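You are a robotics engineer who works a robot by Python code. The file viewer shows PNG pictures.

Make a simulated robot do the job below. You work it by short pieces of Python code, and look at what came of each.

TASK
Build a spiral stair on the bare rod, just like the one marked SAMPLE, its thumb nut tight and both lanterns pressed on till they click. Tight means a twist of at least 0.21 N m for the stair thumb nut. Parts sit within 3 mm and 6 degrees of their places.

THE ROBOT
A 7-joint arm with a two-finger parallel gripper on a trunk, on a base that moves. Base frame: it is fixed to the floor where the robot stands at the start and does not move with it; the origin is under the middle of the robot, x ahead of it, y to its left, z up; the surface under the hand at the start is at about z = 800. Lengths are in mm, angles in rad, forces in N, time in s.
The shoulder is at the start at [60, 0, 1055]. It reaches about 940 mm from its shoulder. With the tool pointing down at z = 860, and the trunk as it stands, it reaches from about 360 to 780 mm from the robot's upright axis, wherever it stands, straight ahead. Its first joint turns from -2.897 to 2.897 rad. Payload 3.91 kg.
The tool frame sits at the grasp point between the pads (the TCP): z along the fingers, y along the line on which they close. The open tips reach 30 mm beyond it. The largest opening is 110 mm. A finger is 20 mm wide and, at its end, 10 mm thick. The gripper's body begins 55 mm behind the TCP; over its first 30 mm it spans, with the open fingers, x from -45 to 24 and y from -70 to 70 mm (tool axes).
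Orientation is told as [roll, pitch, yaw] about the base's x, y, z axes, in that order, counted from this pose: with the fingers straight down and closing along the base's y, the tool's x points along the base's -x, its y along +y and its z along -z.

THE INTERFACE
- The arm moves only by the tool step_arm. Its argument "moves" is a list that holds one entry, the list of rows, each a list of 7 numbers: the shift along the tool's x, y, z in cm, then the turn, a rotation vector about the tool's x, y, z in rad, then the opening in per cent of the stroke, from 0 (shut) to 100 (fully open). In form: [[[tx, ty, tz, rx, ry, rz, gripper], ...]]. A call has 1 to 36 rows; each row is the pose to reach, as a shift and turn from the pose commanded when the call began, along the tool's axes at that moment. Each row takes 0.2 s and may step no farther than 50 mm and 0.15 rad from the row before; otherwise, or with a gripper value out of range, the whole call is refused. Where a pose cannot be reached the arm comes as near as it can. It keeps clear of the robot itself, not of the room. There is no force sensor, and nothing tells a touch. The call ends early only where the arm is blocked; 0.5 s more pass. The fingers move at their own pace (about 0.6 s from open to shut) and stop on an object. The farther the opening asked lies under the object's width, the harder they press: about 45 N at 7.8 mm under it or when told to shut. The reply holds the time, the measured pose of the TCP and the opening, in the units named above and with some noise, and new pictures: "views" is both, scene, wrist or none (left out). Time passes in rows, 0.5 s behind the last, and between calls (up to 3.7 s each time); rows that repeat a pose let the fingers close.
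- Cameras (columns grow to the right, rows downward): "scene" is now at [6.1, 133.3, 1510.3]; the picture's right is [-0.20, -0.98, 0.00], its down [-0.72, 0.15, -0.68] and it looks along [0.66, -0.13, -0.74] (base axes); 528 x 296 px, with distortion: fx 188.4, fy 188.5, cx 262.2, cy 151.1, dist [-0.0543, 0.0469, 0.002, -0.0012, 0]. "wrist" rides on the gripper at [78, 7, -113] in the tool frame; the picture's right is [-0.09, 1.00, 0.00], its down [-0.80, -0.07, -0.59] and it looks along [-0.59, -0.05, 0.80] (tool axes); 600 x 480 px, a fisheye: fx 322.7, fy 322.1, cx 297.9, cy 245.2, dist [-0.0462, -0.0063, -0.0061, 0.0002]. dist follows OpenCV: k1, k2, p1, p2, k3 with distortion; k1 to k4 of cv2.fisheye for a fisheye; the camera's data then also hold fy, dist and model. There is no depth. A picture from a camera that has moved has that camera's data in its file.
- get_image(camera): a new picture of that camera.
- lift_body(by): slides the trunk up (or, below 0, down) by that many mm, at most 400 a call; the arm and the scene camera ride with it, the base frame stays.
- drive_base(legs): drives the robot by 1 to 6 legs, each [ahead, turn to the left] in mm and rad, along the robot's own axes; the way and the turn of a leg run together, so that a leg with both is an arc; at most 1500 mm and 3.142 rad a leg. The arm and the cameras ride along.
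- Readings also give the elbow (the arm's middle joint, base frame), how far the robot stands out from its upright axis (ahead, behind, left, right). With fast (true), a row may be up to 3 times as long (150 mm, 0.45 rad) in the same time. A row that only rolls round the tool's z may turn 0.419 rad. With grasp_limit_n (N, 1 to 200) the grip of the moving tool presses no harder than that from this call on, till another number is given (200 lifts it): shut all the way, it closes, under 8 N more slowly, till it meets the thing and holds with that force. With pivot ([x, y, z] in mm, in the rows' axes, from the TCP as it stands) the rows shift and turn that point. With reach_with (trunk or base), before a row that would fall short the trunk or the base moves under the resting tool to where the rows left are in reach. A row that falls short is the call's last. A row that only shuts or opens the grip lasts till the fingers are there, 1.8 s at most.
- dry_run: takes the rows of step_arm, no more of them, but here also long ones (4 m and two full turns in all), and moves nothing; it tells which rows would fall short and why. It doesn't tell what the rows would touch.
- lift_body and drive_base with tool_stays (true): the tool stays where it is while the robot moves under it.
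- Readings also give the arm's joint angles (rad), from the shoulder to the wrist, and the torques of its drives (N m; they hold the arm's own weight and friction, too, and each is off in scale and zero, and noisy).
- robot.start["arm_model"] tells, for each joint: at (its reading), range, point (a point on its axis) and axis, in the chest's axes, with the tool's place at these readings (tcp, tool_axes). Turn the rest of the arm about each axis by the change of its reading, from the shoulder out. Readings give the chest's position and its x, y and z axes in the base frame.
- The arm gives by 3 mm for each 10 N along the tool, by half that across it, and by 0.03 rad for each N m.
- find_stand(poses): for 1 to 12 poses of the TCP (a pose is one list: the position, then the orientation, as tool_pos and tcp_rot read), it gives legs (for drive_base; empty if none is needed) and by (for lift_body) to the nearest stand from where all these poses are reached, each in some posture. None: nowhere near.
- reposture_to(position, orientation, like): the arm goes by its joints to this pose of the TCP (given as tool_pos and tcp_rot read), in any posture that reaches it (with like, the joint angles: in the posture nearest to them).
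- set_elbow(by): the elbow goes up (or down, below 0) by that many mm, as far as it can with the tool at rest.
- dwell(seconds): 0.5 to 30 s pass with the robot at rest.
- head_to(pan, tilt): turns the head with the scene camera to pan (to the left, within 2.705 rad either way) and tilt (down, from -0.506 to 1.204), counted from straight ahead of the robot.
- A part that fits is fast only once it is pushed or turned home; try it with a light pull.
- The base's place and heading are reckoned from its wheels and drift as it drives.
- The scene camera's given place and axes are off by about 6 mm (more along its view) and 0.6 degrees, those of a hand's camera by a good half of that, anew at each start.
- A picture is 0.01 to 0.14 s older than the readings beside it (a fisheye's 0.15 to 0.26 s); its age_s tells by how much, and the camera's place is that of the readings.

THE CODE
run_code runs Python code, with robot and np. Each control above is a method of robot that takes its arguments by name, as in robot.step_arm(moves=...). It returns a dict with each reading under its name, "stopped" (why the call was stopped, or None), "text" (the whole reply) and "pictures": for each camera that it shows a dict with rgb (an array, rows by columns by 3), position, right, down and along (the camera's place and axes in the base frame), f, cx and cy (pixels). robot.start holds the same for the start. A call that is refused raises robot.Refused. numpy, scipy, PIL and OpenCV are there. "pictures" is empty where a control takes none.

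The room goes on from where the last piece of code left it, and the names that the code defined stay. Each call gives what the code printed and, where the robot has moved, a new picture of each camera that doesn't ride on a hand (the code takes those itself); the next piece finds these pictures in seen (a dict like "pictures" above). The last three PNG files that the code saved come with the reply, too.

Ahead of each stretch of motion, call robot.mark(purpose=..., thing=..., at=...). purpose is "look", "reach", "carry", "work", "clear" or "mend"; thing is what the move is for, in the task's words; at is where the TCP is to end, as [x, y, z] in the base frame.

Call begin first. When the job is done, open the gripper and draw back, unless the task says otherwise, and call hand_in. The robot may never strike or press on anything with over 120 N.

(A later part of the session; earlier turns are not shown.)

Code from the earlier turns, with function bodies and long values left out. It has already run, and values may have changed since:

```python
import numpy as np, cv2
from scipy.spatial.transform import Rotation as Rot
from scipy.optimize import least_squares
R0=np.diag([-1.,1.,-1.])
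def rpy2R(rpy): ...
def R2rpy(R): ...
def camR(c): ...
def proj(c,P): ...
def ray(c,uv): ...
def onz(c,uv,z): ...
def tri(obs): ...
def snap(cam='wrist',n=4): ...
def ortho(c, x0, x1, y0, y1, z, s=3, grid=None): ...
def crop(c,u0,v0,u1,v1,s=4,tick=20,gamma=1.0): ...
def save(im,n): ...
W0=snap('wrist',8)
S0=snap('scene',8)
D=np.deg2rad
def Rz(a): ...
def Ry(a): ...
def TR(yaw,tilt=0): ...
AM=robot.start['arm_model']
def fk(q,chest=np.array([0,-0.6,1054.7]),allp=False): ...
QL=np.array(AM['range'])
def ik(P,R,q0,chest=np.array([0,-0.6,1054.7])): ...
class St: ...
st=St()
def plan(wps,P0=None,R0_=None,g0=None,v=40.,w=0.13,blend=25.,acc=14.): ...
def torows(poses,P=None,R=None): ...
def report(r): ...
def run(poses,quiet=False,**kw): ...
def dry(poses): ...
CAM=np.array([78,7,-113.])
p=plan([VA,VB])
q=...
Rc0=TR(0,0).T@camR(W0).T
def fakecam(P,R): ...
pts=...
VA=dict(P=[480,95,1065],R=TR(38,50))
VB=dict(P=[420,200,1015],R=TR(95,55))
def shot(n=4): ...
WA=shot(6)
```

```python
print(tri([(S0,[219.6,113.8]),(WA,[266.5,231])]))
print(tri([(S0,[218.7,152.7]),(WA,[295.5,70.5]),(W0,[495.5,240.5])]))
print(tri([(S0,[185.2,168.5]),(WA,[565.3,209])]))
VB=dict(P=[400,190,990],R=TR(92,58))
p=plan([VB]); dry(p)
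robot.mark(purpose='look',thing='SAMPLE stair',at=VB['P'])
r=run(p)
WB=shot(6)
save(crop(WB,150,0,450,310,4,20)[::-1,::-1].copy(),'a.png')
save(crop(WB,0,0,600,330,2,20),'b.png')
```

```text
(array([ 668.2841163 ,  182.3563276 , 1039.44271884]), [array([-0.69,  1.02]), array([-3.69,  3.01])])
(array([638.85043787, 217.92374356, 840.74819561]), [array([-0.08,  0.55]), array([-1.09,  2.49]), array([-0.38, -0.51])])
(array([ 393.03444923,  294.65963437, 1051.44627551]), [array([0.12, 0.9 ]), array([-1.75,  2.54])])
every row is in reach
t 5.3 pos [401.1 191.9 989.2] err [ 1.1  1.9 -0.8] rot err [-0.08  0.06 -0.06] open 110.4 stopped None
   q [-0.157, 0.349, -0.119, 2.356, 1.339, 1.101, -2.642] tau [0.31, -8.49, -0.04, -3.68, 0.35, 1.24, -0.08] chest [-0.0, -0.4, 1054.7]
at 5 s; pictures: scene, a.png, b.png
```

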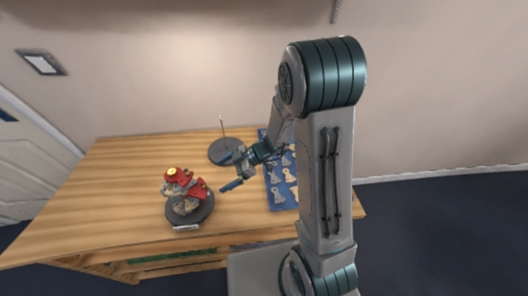

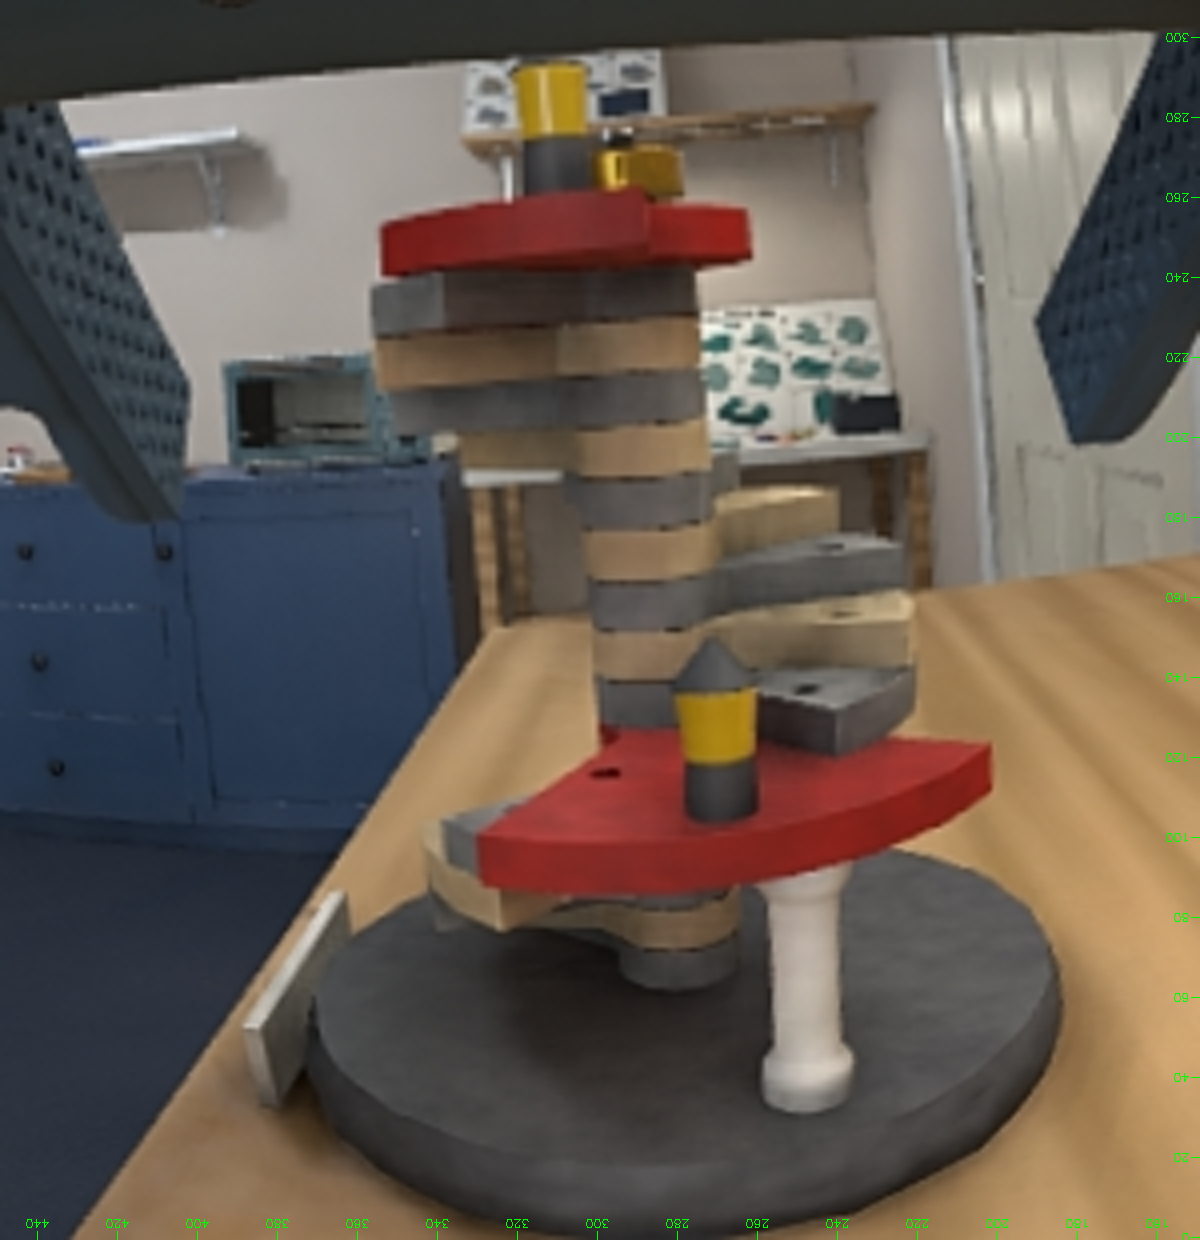

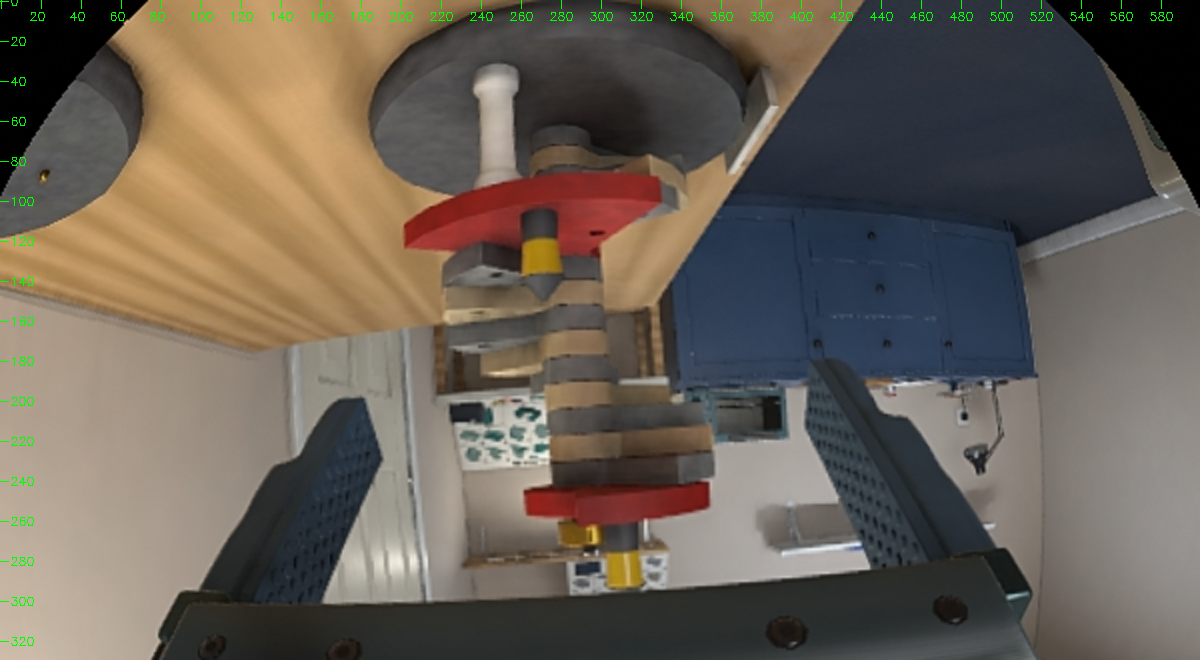

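```python
def patches(lst,h=12,s=8,per=6):
    ims=[]
    for c,uv in lst:
        u,v=uv; M=np.array([[s,0,(h-u)*s],[0,s,(h-v)*s]],float)
        im=cv2.warpAffine(c['rgb'],M,(2*h*s,2*h*s),flags=cv2.INTER_CUBIC)
        cv2.drawMarker(im,(h*s,h*s),(0,255,0),cv2.MARKER_CROSS,7,1)
        cv2.putText(im,'%d %.1f,%.1f'%(len(ims),u,v),(2,12),0,.42,(255,255,255),1); im[:,-1]=0; im[-1]=0; ims.append(im)
    while len(ims)%per: ims.append(np.zeros_like(ims[0]))
    return np.vstack([np.hstack(ims[i:i+per]) for i in range(0,len(ims),per)])
def blob(c,uv,r=4,mode='dark'):
    im=c['rgb'].astype(float); u,v=uv
    f=-im.sum(2) if mode=='dark' else (im[...,0]-im[...,2] if mode=='brass' else im.sum(2))
    for _ in range(6):
        U,V=np.meshgrid(np.arange(int(u-r-2),int(u+r+3)),np.arange(int(v-r-2),int(v+r+3)))
        ok=(U>=0)&(V>=0)&(U<f.shape[1])&(V<f.shape[0]); U=U[ok];V=V[ok]
        d=np.hypot(U-u,V-v); x=f[V,U]; bg=np.median(x[(d>r-.5)&(d<r+1.5)]); pk=x[d<r].max()
        w=np.clip((x-bg)/(pk-bg+1e-9)-.25,0,.5)*(d<r); u=(w*U).sum()/w.sum(); v=(w*V).sum()/w.sum()
    return np.array([u,v])
OBS=[]
def add(name,c,uv,r=4,mode='dark',sig=.4):
    uv=blob(c,uv,r,mode) if mode else np.array(uv,float); OBS.append((name,c,uv,sig))
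add('peg1',W0,(495.5,240.5),3,'brass',.6);add('peg1',WA,(295.5,70.5),4,'brass',.6);add('peg1',WB,(22,87),4,'brass',.8);add('peg1',S0,(218.7,152.7),2.5,'brass')
add('peg2',WA,(206,80),4,'brass',.6);add('peg2',S0,(236.5,140),2.,'brass')
add('sL',W0,(577,130.3),3);add('sL',WA,(521,57),4);add('sL',WB,(298,116),5);add('sL',S0,(194.7,193.4),2)
add('s7',W0,(580,159),3);add('s7',WA,(494,81),4);add('s7',WB,(247.5,137),4)
add('s8',W0,(588.5,170),3);add('s8',WA,(493.5,101),3);add('s8',WB,(239,156),None,None)
add('s9',WA,(502,117.5),3);add('s9',WB,(241.5,172.4),None,None)
add('s5',W0,(577.7,117.8),2.5);add('s5',WA,(534,50),3);add('s5',S0,(191.7,200.2),2)
add('sT',WA,(577,170.3),3);add('sT',S0,(180.8,180.5),2)
add('t10h',W0,(374.5,259),4);add('t10h',WA,(106.5,47),5)
add('t10p',W0,(378,238),4);add('t10p',WA,(115,22),4)
add('t11h',W0,(336.5,260),4);add('t11h',WA,(59,45),5)
add('t11p',W0,(338.5,238.5),4);add('t11p',WA,(62,21),4)
add('t13p',W0,(371,278.7),3);add('t13p',WA,(101,68),3)
add('t14p',W0,(335,280),3);add('t14p',WA,(57.5,66.5),3)
add('nut',W0,(280,78),5);add('nut',S0,(311.5,191.7),2)
add('t1h',W0,(393.5,101),5);add('t1h',S0,(274.3,189.3),2)
add('t2h',W0,(326.5,60),5);add('t2h',S0,(298.7,198.5),2)
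add('t3h',W0,(200,108.5),5);add('t3h',S0,(333,182),2)
save(patches([(o[1],o[2]) for o in OBS],h=10,s=7,per=9),'a.png')
save(crop(W0,90,170,210,310,7,10),'b.png');save(crop(W0,390,160,510,300,7,10),'c.png')
```

```text
at 5 s; pictures: a.png, b.png, c.png
```

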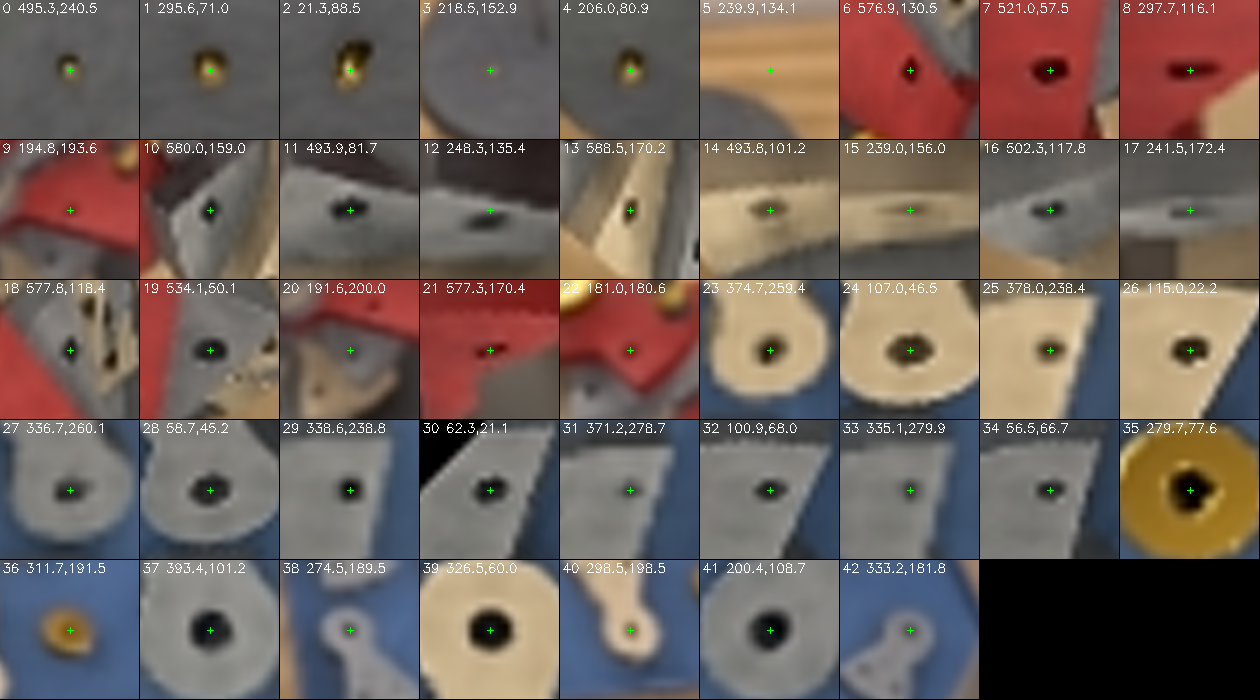

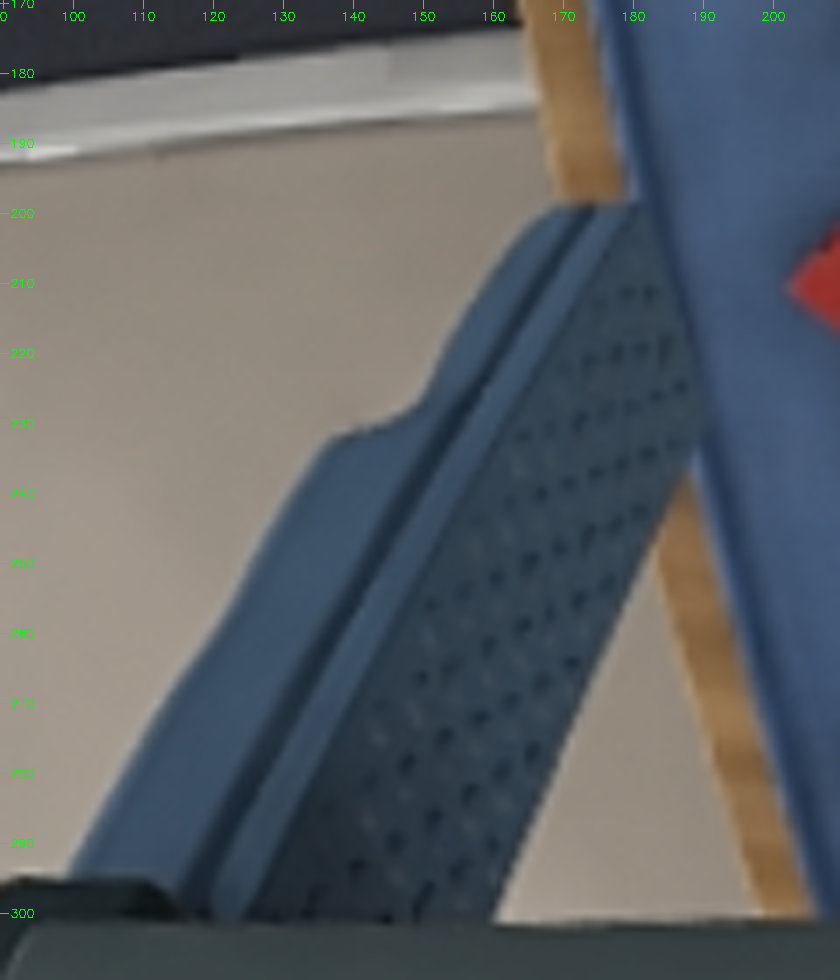

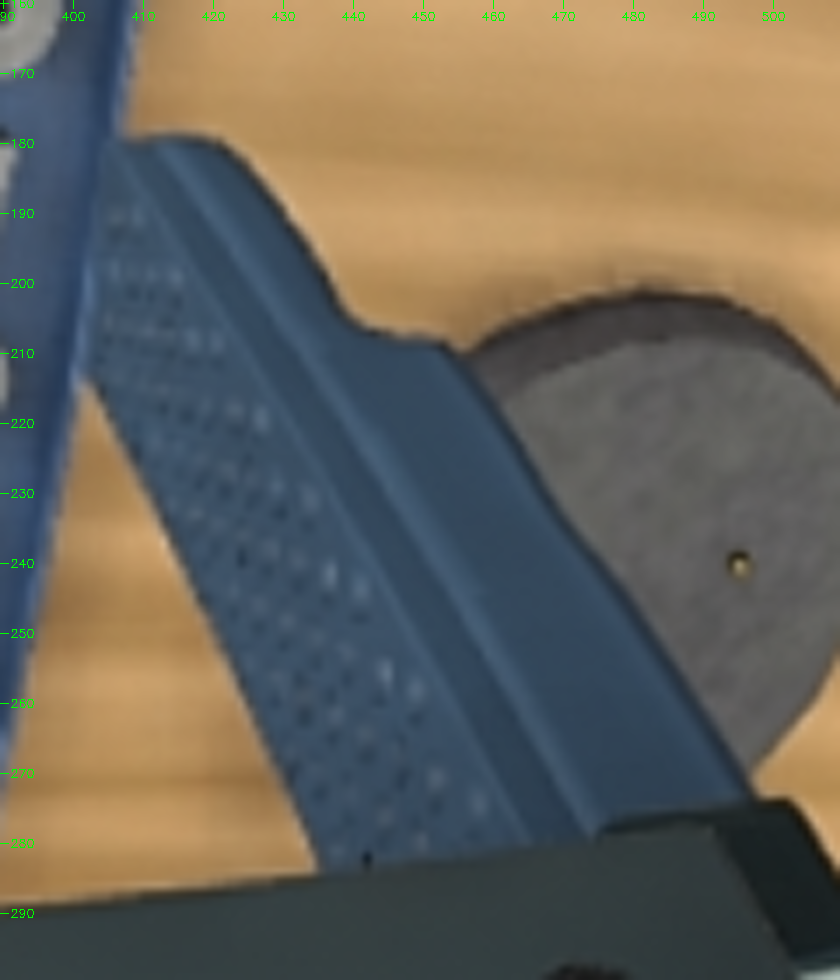

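```python
OBS=[o for i,o in enumerate(OBS) if i not in (5,12,0,1,2,4)]
add('s7',WB,(247.8,137),None,None)
add('peg1',W0,(495.2,240.1),None,None,.6);add('peg1',WA,(295.6,70.4),None,None,.6);add('peg1',WB,(21.8,87.5),None,None,.8);add('peg2',WA,(206,80.3),None,None,.6);add('peg2',S0,(236.6,140),None,None,.6)
add('tip',WA,(266.7,230.8),None,None);add('tip',S0,(219.5,113.8),None,None,.7)
add('rodb',WA,(260.7,70.3),None,None,.6);add('rodb',S0,(226,148.7),None,None,.7)
ct=fakecam([0,0,0],np.eye(3))
FP=np.array([[10,-55.2,30],[-10,-55.2,30],[10,55.2,30],[-10,55.2,30.]])
print(proj(ct,FP))
FU=np.array([[181.7,198.3],[191.3,229],[404.3,179.8],[401.7,213]])
save(patches([(WA,u) for u in FU]+[(WA,(266.7,230.8)),(WA,(260.7,70.3)),(WA,(295.6,70.4)),(WA,(206,80.3))],h=12,s=12,per=4),'a.png')
```

```text
[[190.21432771 194.68742865]
 [199.30602982 226.58245905]
 [405.44152751 177.67973317]
 [402.62818466 211.4726962 ]]
at 5 s; pictures: a.png
```

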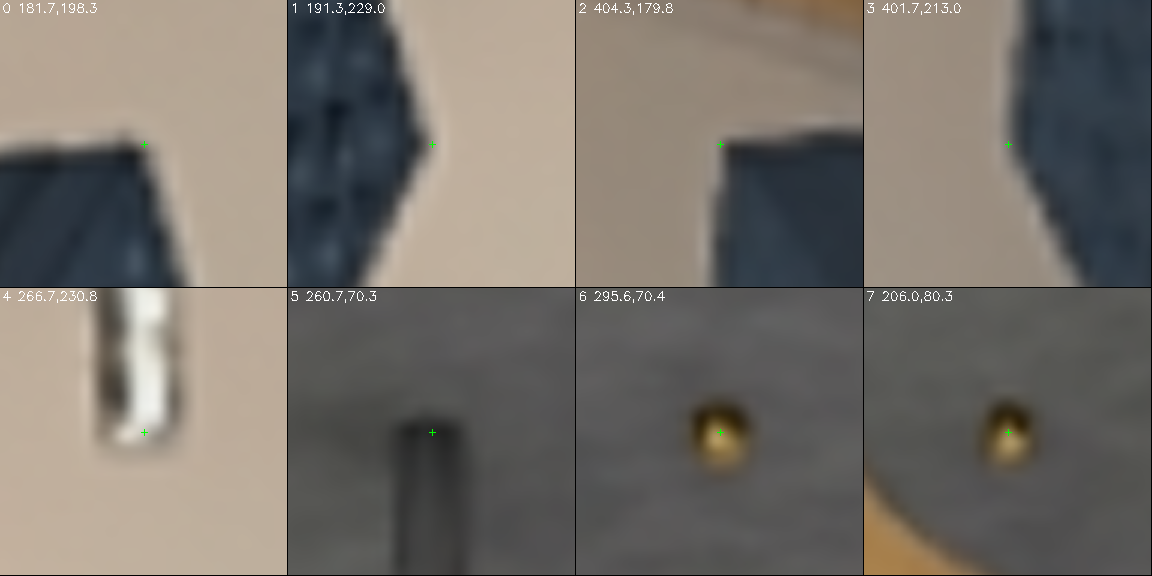

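```python
for c in (W0,WA,WB):
    R=rpy2R(c['rot']); print(R.T@(c['position']-c['tcp']),(R.T@camR(c).T).T.round(4).ravel())
def corr(c,dt,dr):
    d=dict(c); M=camR(c); d['position']=c['position']+M.T@dt
    d['right'],d['down'],d['along']=(M.T@Rot.from_rotvec(dr).as_matrix()).T; return d
CAMt=np.mean([rpy2R(c['rot']).T@(c['position']-c['tcp']) for c in (W0,WA,WB)],0)
Rc0=Rot.from_matrix([rpy2R(c['rot']).T@camR(c).T for c in (W0,WA,WB)]).mean().as_matrix()
ct=dict(W0); ct['position']=CAMt; ct['right'],ct['down'],ct['along']=Rc0.T
def bundle(OBS,usef=True,sp=.4,sr=.12,verbose=True,extra=None):
    names=sorted({o[0] for o in OBS}); names=[n for n in names if sum(o[0]==n for o in OBS)>1]
    O=[o for o in OBS if o[0] in names]; cams=[]
    for o in O:
        if not any(o[1] is c for c in cams): cams.append(o[1])
    X0=np.array([tri([(o[1],o[2]) for o in O if o[0]==n])[0] for n in names])
    nc=len(cams); grp=[[o for o in O if o[1] is c] for c in cams]
    def unpack(x): return x[:6],x[6:12],x[12:14],x[14:14+6*nc].reshape(nc,6),x[14+6*nc:].reshape(-1,3)
    def f(x):
        h,s,fo,pc,X=unpack(x); r=[h[:3]/3.5,h[3:]/D(.4),s[:3]/np.array([6,6,10]),s[3:]/D(.6),fo/np.array([1.5,1.]),(pc[:,:3]/sp).ravel(),(pc[:,3:]/D(sr)).ravel()]
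        for c,p,g in zip(cams,pc,grp):
            k=h if c['model']=='fisheye' else s; cc=corr(c,k[:3]+p[:3],k[3:]+p[3:])
            r.append(((proj(cc,X[[names.index(o[0]) for o in g]])-np.array([o[2] for o in g]))/np.array([o[3] for o in g])[:,None]).ravel())
        if usef:
            F=FP+np.array([[0,-1,0],[0,-1,0],[0,1,0],[0,1,0]])*fo[0]+[0,0,fo[1]]
            r.append(((proj(corr(ct,h[:3],h[3:]),F)-FU)/.5).ravel())
        if extra: r.append(np.array(extra(dict(zip(names,X)))))
        return np.concatenate(r)
    s=least_squares(f,np.r_[np.zeros(14+6*nc),X0.ravel()],loss='soft_l1',f_scale=2,x_scale='jac')
    h,sc,fo,pc,X=unpack(s.x); sd=np.sqrt(np.diag(np.linalg.inv(s.jac.T@s.jac)))
    if verbose:
        print('cost',s.cost,'n',len(s.fun)-len(s.x)); print('hand',h[:3].round(2),np.rad2deg(h[3:]).round(2),'sd',sd[:3].round(2),np.rad2deg(sd[3:6]).round(2),'fo',fo.round(2)); print('scene',sc[:3].round(2),np.rad2deg(sc[3:]).round(2))
        print(np.c_[pc[:,:3],np.rad2deg(pc[:,3:])].round(2))
        for n,p,e in zip(names,X,sd[14+6*nc:].reshape(-1,3)): print(n,p.round(1),e.round(1))
    return h,sc,dict(zip(names,X)),list(zip(cams,pc))
ex=lambda X:[(X['tip'][0]-X['rodb'][0])/.5,(X['tip'][1]-X['rodb'][1])/.5,(X['peg1'][2]-X['peg2'][2])/1,(X['t1h'][2]-X['t10h'][2])/.3,(X['t2h'][2]-X['t10h'][2])/.3,(X['t3h'][2]-X['t10h'][2])/.3,(X['t11h'][2]-X['t10h'][2])/.3]
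H,SC,PT,PC=bundle(OBS,False,extra=ex)
H,SC,PT,PC=bundle(OBS,True,extra=ex)
```

```text
[  79.90686005    7.04728277 -113.58613262] [-0.0875  0.9962  0.0027 -0.8007 -0.0687 -0.5951 -0.5926 -0.0542  0.8036]
[  78.89715531    7.14646901 -112.36959938] [-8.800e-02  9.961e-01 -4.000e-04 -8.009e-01 -7.100e-02 -5.946e-01
 -5.923e-01 -5.200e-02  8.040e-01]
[  78.13103151    8.09311494 -114.49215434] [-0.0868  0.9962 -0.0016 -0.8011 -0.0708 -0.5944 -0.5922 -0.0503  0.8042]
cost 8.596159663272745 n 41
hand [ 2.42  0.13 -0.08] [-0.1  -0.24  0.04] sd [1.63 2.3  1.07] [0.21 0.23 0.19] fo [-0. -0.]
scene [ -3.45   3.58 -18.96] [-0.06 -0.19 -0.45]
[[-0.01  0.02 -0.02 -0.   -0.01 -0.02]
 [ 0.02 -0.09  0.04  0.03  0.03 -0.06]
 [ 0.02  0.15  0.07 -0.08 -0.01  0.03]
 [-0.02 -0.05 -0.11  0.04 -0.05  0.03]]
nut [ 358.5 -148.3  816.6] [2.2 1.6 6.2]
peg1 [652.  231.4 825.4] [4.  3.2 4.6]
peg2 [721.1 132.7 825.3] [5.2 2.6 4.7]
rodb [676.5 192.8 821.9] [5.5 3.3 5.7]
s5 [372.9 331.6 882.1] [1.4 3.6 3.5]
s7 [437.9 328.  906.1] [1.6 3.6 3.2]
s8 [450.6 347.7 918.3] [1.7 3.8 3.1]
s9 [452.9 370.7 930.5] [1.9 4.7 3.1]
sL [392.6 318.8 893.9] [1.4 3.2 3.2]
sT [ 372.4  330.1 1015.1] [1.4 3.5 2.4]
t10h [683.3 -14.3 814. ] [3.2 2.1 4.4]
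t10p [637.2 -10.9 813.5] [3.1 2.  4.4]
t11h [678.2 -83.5 814. ] [3.1 2.2 4.4]
t11p [631.6 -79.8 814.1] [3.  2.1 4.4]
t13p [729.7 -18.2 815.2] [4.1 2.3 5. ]
t14p [726.5 -87.4 813.9] [4.  2.4 5. ]
t1h [400.4   6.2 814.1] [1.7 1.6 4.4]
t2h [338.5 -84.3 814.1] [2.  1.4 4.4]
t3h [ 387.1 -265.   814. ] [2.4 2.2 4.4]
tip [ 676.4  192.8 1036.2] [5.5 3.2 2.9]
cost 10.44277849154939 n 49
hand [ 3.07 -0.8  -0.08] [-0.1  -0.27  0.07] sd [0.68 0.74 0.96] [0.2 0.2 0.1] fo [ 2.46 -0.01]
scene [ -3.76   4.22 -19.2 ] [-0.1  -0.19 -0.42]
[[-0.02  0.02 -0.02 -0.   -0.01 -0.02]
 [ 0.01 -0.11  0.05  0.04  0.02 -0.07]
 [ 0.03  0.14  0.03 -0.07  0.    0.02]
 [-0.06 -0.03 -0.08  0.02 -0.06  0.02]]
nut [ 357.8 -147.9  815.4] [1.6 1.1 5.1]
peg1 [651.7 231.9 824.2] [3.2 3.  2.7]
peg2 [720.8 133.2 824.1] [4.6 2.4 2.9]
rodb [676.1 193.3 820.7] [4.9 3.1 4.3]
s5 [372.4 332.5 881. ] [0.9 3.  1.9]
s7 [437.5 328.7 905. ] [0.8 3.1 1.5]
s8 [450.2 348.4 917.3] [0.9 3.3 1.4]
s9 [452.5 371.3 929.6] [1.1 4.1 1.5]
sL [392.1 319.6 892.9] [0.7 2.6 1.4]
sT [ 372.   330.8 1014.2] [0.9 3.  0.9]
t10h [683.  -13.9 812.8] [2.8 1.6 2.2]
t10p [636.8 -10.4 812.3] [2.8 1.4 2.7]
t11h [677.8 -83.2 812.7] [2.8 1.5 2.2]
t11p [631.2 -79.4 812.8] [2.7 1.4 2.5]
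t13p [729.5 -17.8 813.8] [3.6 1.7 2.8]
t14p [726.3 -87.1 812.5] [3.6 1.6 2.7]
t1h [399.7   6.9 812.8] [1.3 1.2 2.3]
t2h [337.7 -83.7 812.8] [1.3 1.  2.3]
t3h [ 386.3 -264.8  812.8] [1.7 1.4 2.3]
tip [ 676.1  193.4 1035.2] [4.9 3.1 1.4]
at 5 s; pictures: none, as the robot has not moved
```

```python
S1=snap('scene',8)
sc=corr(S1,SC[:3],SC[3:])
im=crop(S1,205,125,305,205,11,None)
def box(x0,x1,y0,y1,z0,z1):
    V=np.array([[x,y,z] for x in (x0,x1) for y in (y0,y1) for z in (z0,z1)],float)
    return [(V[i],V[j]) for i in range(8) for j in range(i) if bin(i^j).count('1')==1]
im2=im.copy()
for a,b in box(-45,24,-70,70,-85,-55)+box(-10,10,55,65,-55,30)+box(-10,10,-65,-55,-55,30):
    uv=(proj(sc,np.array([st.P+st.R@a,st.P+st.R@b]))-[205,125]+.5)*11
    cv2.line(im2,tuple(uv[0].astype(int)),tuple(uv[1].astype(int)),(0,255,0),1)
save(im2,'a.png')
def cc(c): return corr(c,H[:3],H[3:])
save(ortho(cc(W0),310,620,-120,60,813,4,10),'b.png')
save(crop(WA,0,0,170,110,7,10),'c.png')
```

```text
at 5 s; pictures: a.png, b.png, c.png
```

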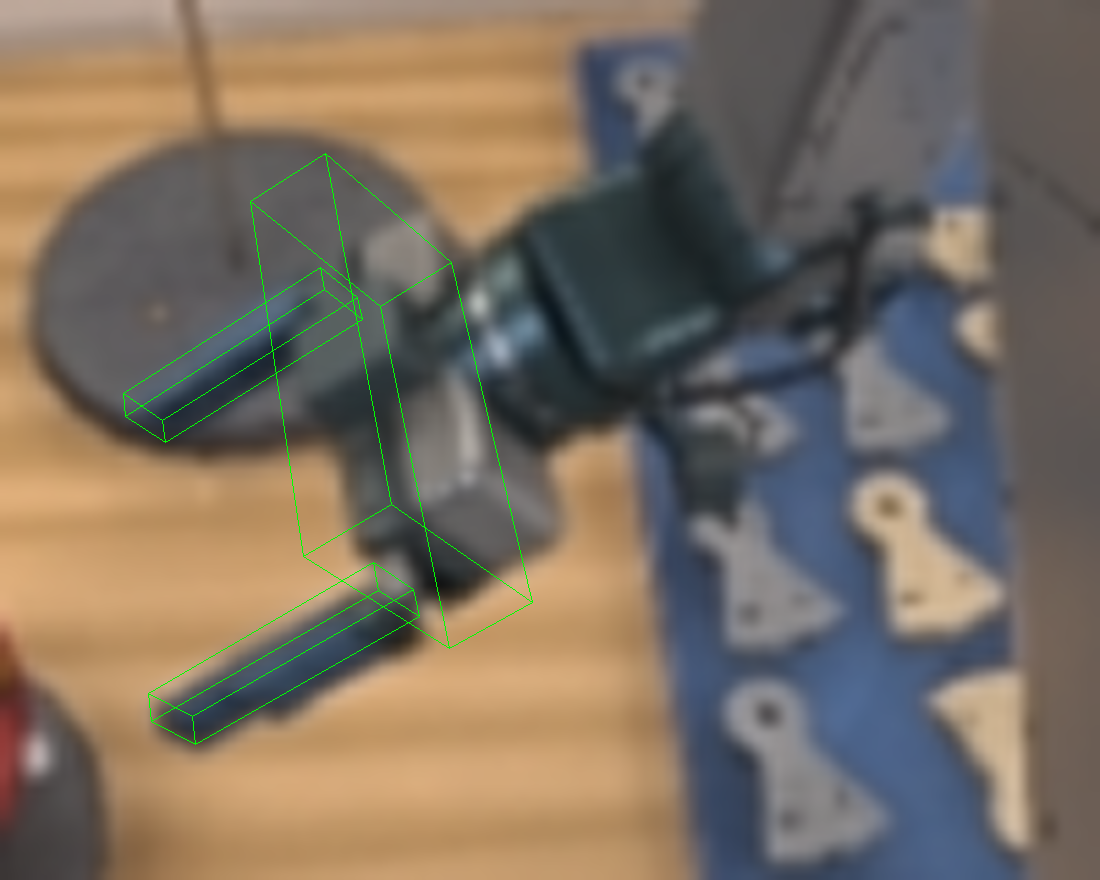

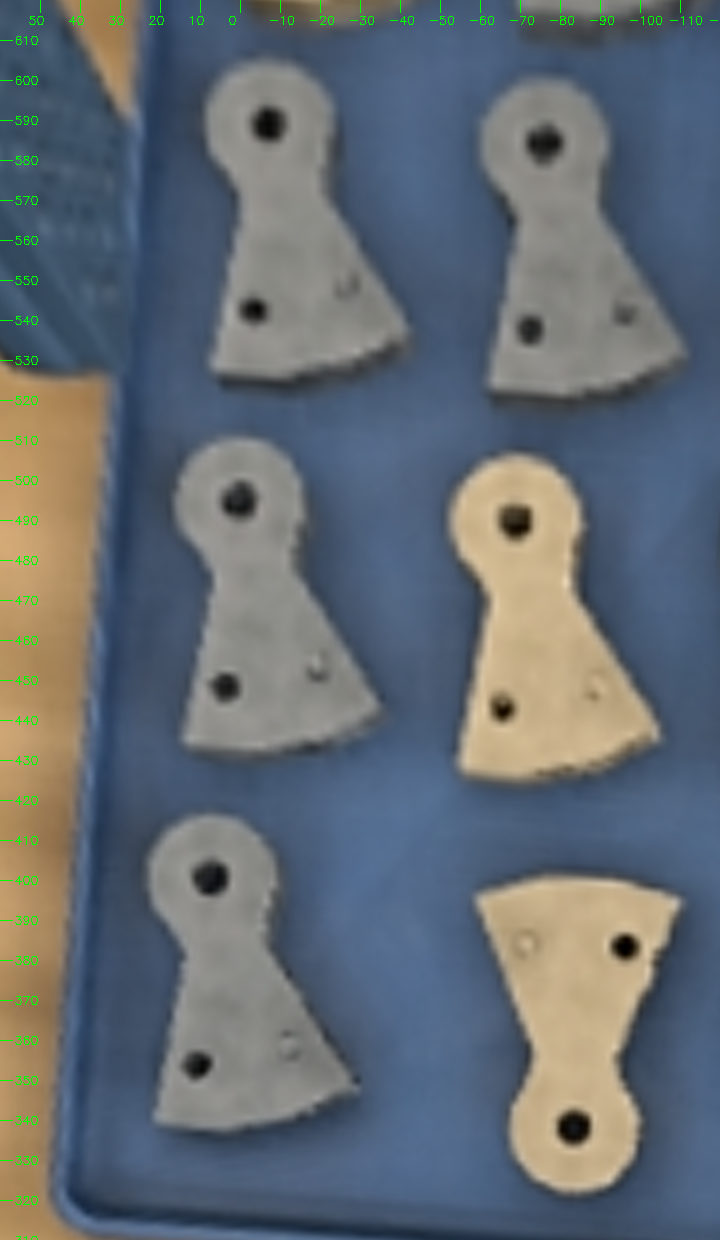

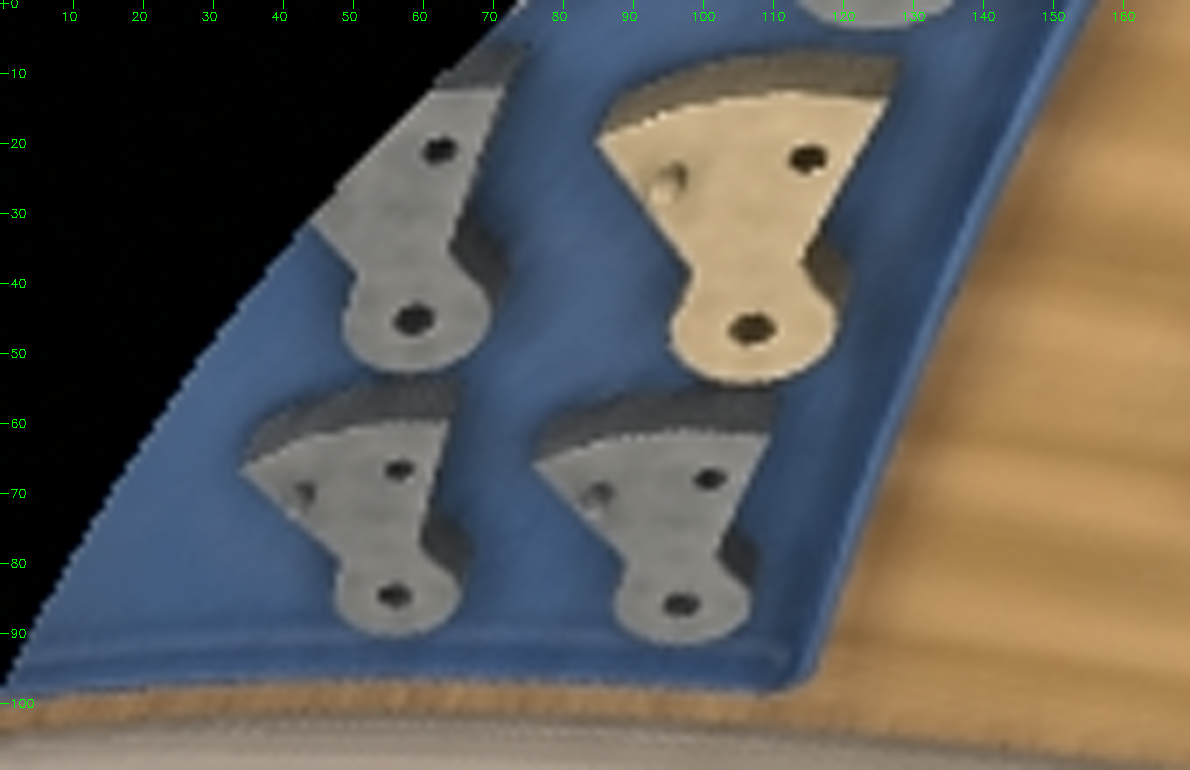

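```python
VC=dict(P=[665,105,1045],R=TR(85,36))
print(proj(cc(fakecam(VC['P'],VC['R'])),np.array([PT[k] for k in ('tip','rodb','peg1','peg2')])).round())
p=plan([dict(P=[480,125,1020],R=TR(90,50),b=60),VC]); dry(p)
robot.mark(purpose='look',thing='bare rod and its base pegs',at=VC['P'])
r=run(p)
WC=shot(6)
save(crop(WC,0,0,600,330,2,20),'a.png')
print(proj(cc(WC),np.array([PT[k] for k in ('tip','rodb','peg1','peg2')])).round(1))
```

```text
[[298. 265.]
 [288.  61.]
 [316.  84.]
 [229.  29.]]
every row is in reach
t 8.0 pos [ 664.4  105.7 1044.1] err [-0.6  0.7 -0.9] rot err [0.23 0.17 0.1 ] open 110.4 stopped None
   q [-0.152, 0.679, -0.286, 1.368, 0.869, 1.258, -1.902] tau [-0.23, -14.8, -1.86, -5.99, 0.49, 0.28, -0.14] chest [-0.0, -0.5, 1054.6]
[[296.  266.9]
 [285.2  61.1]
 [313.7  84.2]
 [225.6  29.5]]
at 8 s; pictures: scene, a.png
```

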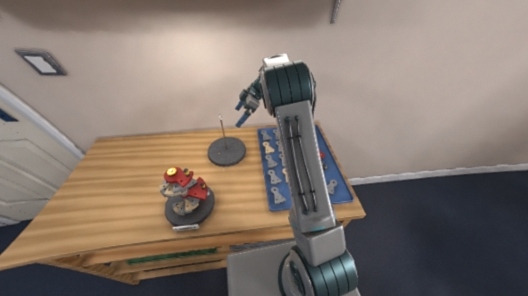

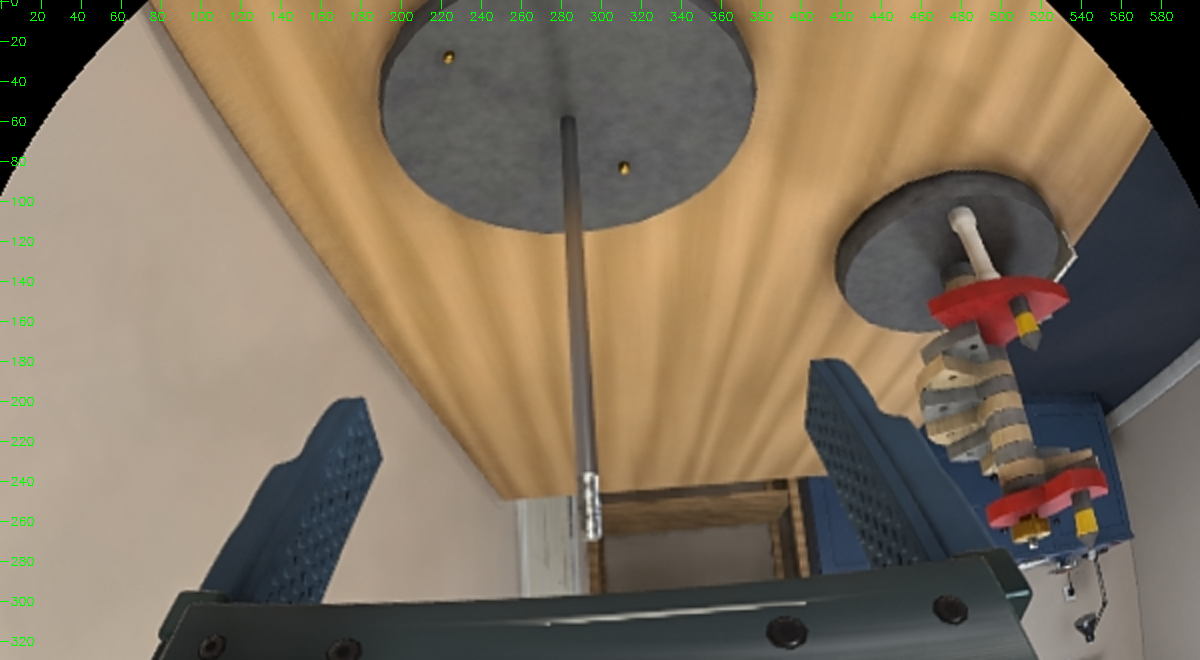

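```python
save(crop(WC,440,90,570,285,6,10),'a.png')
print({k:proj(cc(WC),PT[k]).round(1) for k in ('sL','s7','s8','s9','sT')})
save(patches([(WC,(295.2,268.5)),(WC,(283.6,60.3)),(WC,(311.6,83.2)),(WC,(223.8,27.8)),(WC,(294,236.5)),(WA,(266,211)),(WA,(266.5,231.5)),(WB,(21.8,87.5))],h=12,s=12,per=4),'b.png')
save(crop(WC,275,225,315,280,16,5),'c.png')
```

```text
{'sL': array([512.3, 162.2]), 's7': array([486.6, 173.8]), 's8': array([476.5, 189. ]), 's9': array([472.1, 204.1]), 'sT': array([543.3, 248.3])}
at 8 s; pictures: a.png, b.png, c.png
```

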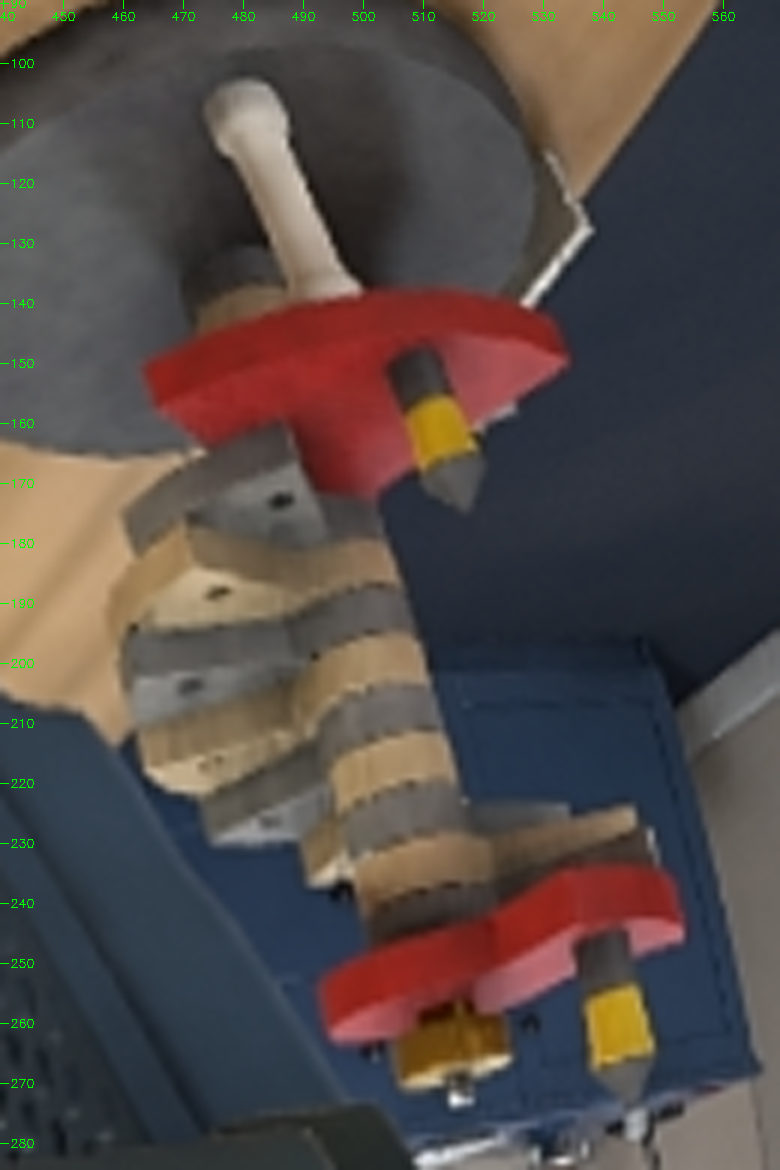

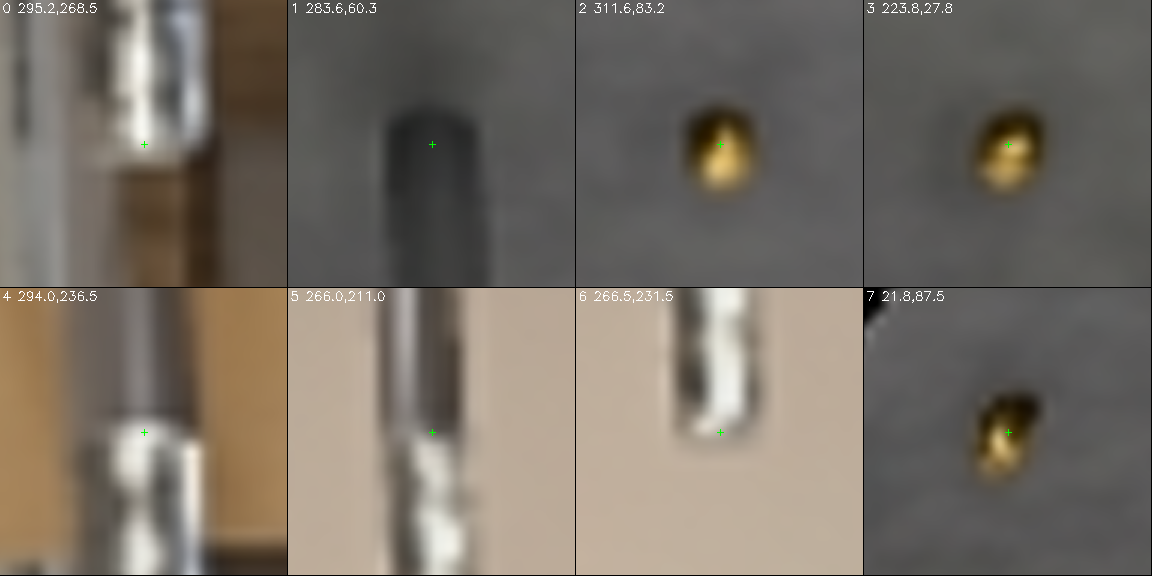

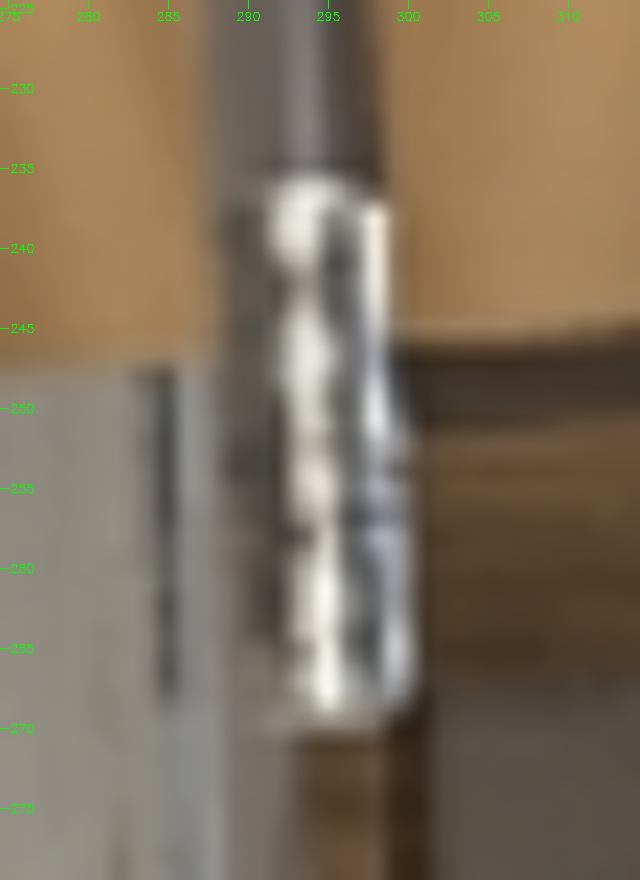

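```python
OBS=[o for o in OBS if not (o[0] in ('tip',) and o[1] is WA) and not (o[0]=='peg1' and o[1] is WB)]
add('tip',WA,(266.4,231.7),None,None);add('tip',WC,(295.2,269.0),None,None);add('rodb',WC,(283.5,60.2),None,None,.6)
add('peg1',WC,(311.6,83.5),None,None);add('peg2',WC,(224,28.2),None,None);add('peg1',WB,(21.7,87.6),None,None,.6)
add('s7',WC,(486.3,172.8),3);add('s8',WC,(475.6,188.3),3);add('s9',WC,(471.3,203.8),3)
add('lt1',WC,(517,174.8),None,None,.6);add('lt1',WB,(271.3,150.3),None,None,.6)
add('lt2',WC,(545.5,274),None,None,.8);add('lt2',WA,(565.3,209.7),None,None,.8)
add('stip',WC,(516.3,273),None,None,.8)
H,SC,PT,PC=bundle(OBS,True,extra=ex)
VD=dict(P=[560,-100,930],R=TR(10,8),g=40)
print(proj(cc(fakecam(VD['P'],VD['R'])),np.array([[584,-76,813],[776,-21,813],[762,-241,813],[490,-69,813],[465,-220,803],[600,-255,813]])).round())
```

```text
cost 14.22079880734919 n 65
hand [ 3.17 -0.9   0.01] [-0.15 -0.31  0.09] sd [0.52 0.65 0.95] [0.15 0.15 0.09] fo [ 2.39 -0.12]
scene [ -3.3    4.22 -19.49] [-0.06 -0.21 -0.39]
[[-0.01  0.02 -0.02 -0.   -0.01 -0.01]
 [-0.01 -0.11  0.01  0.05  0.03 -0.05]
 [-0.05  0.29 -0.09 -0.07 -0.03 -0.03]
 [-0.15 -0.06 -0.13  0.04 -0.13  0.03]
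 [ 0.04 -0.07  0.24 -0.05  0.04  0.03]]
lt1 [414.6 288.7 928.9] [0.7 1.9 1. ]
lt2 [ 392.2  311.  1049.7] [1.1 2.4 1. ]
nut [ 357.9 -147.8  816. ] [1.4 1.  5.1]
peg1 [653.7 232.5 823.1] [0.9 1.4 1.3]
peg2 [721.9 132.5 823.2] [1.  1.3 1.4]
rodb [677.  192.8 820.7] [0.8 1.2 1.5]
s5 [372.9 332.5 881. ] [0.8 2.3 1.7]
s7 [438.  328.5 905.1] [0.7 1.6 1. ]
s8 [451.  349.  917.1] [0.7 1.7 1. ]
s9 [453.3 372.2 929.4] [0.8 1.9 1. ]
sL [392.6 319.6 892.9] [0.7 1.8 1.2]
sT [ 372.4  330.8 1014.2] [0.9 2.3 0.9]
t10h [683.  -14.3 813.3] [2.5 1.3 2.2]
t10p [636.9 -10.7 812.7] [2.6 1.2 2.6]
t11h [677.7 -83.5 813.3] [2.5 1.2 2.2]
t11p [631.2 -79.7 813.3] [2.5 1.2 2.5]
t13p [729.4 -18.2 814.4] [3.4 1.3 2.7]
t14p [726.1 -87.5 813.1] [3.2 1.3 2.6]
t1h [400.    6.7 813.3] [1.2 1.1 2.2]
t2h [338.  -83.7 813.3] [1.2 0.9 2.2]
t3h [ 386.3 -264.6  813.3] [1.5 1.4 2.2]
tip [ 676.7  192.8 1036.8] [0.7 1.1 0.8]
[[322. 157.]
 [346. 305.]
 [162. 288.]
 [349.  40.]
 [136.  13.]
 [113. 170.]]
at 8 s; pictures: none, as the robot has not moved
```

```python
VD=dict(P=[565,-85,915],R=TR(10,10),g=45)
p=plan([dict(P=[620,0,1010],R=TR(50,25),g=75,b=70),VD]); dry(p)
robot.mark(purpose='reach',thing='first grey tread',at=VD['P'])
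r=run(p)
WD=shot(6)
save(crop(WD,0,0,600,330,2,20),'a.png')
save(ortho(cc(WD),470,700,-210,60,813.3,4,10),'b.png')
```

```text
every row is in reach
t 11.2 pos [565.6 -84.3 914.7] err [ 0.6  0.7 -0.3] rot err [ 0.18 -0.05 -0.17] open 49.6 stopped None
   q [-0.361, 0.658, -0.723, 1.913, 0.81, 0.696, -1.019] tau [-0.06, -11.55, -5.3, -5.17, 0.11, -0.06, -0.13] chest [0.1, -0.5, 1054.7]
at 11 s; pictures: scene, a.png, b.png
```

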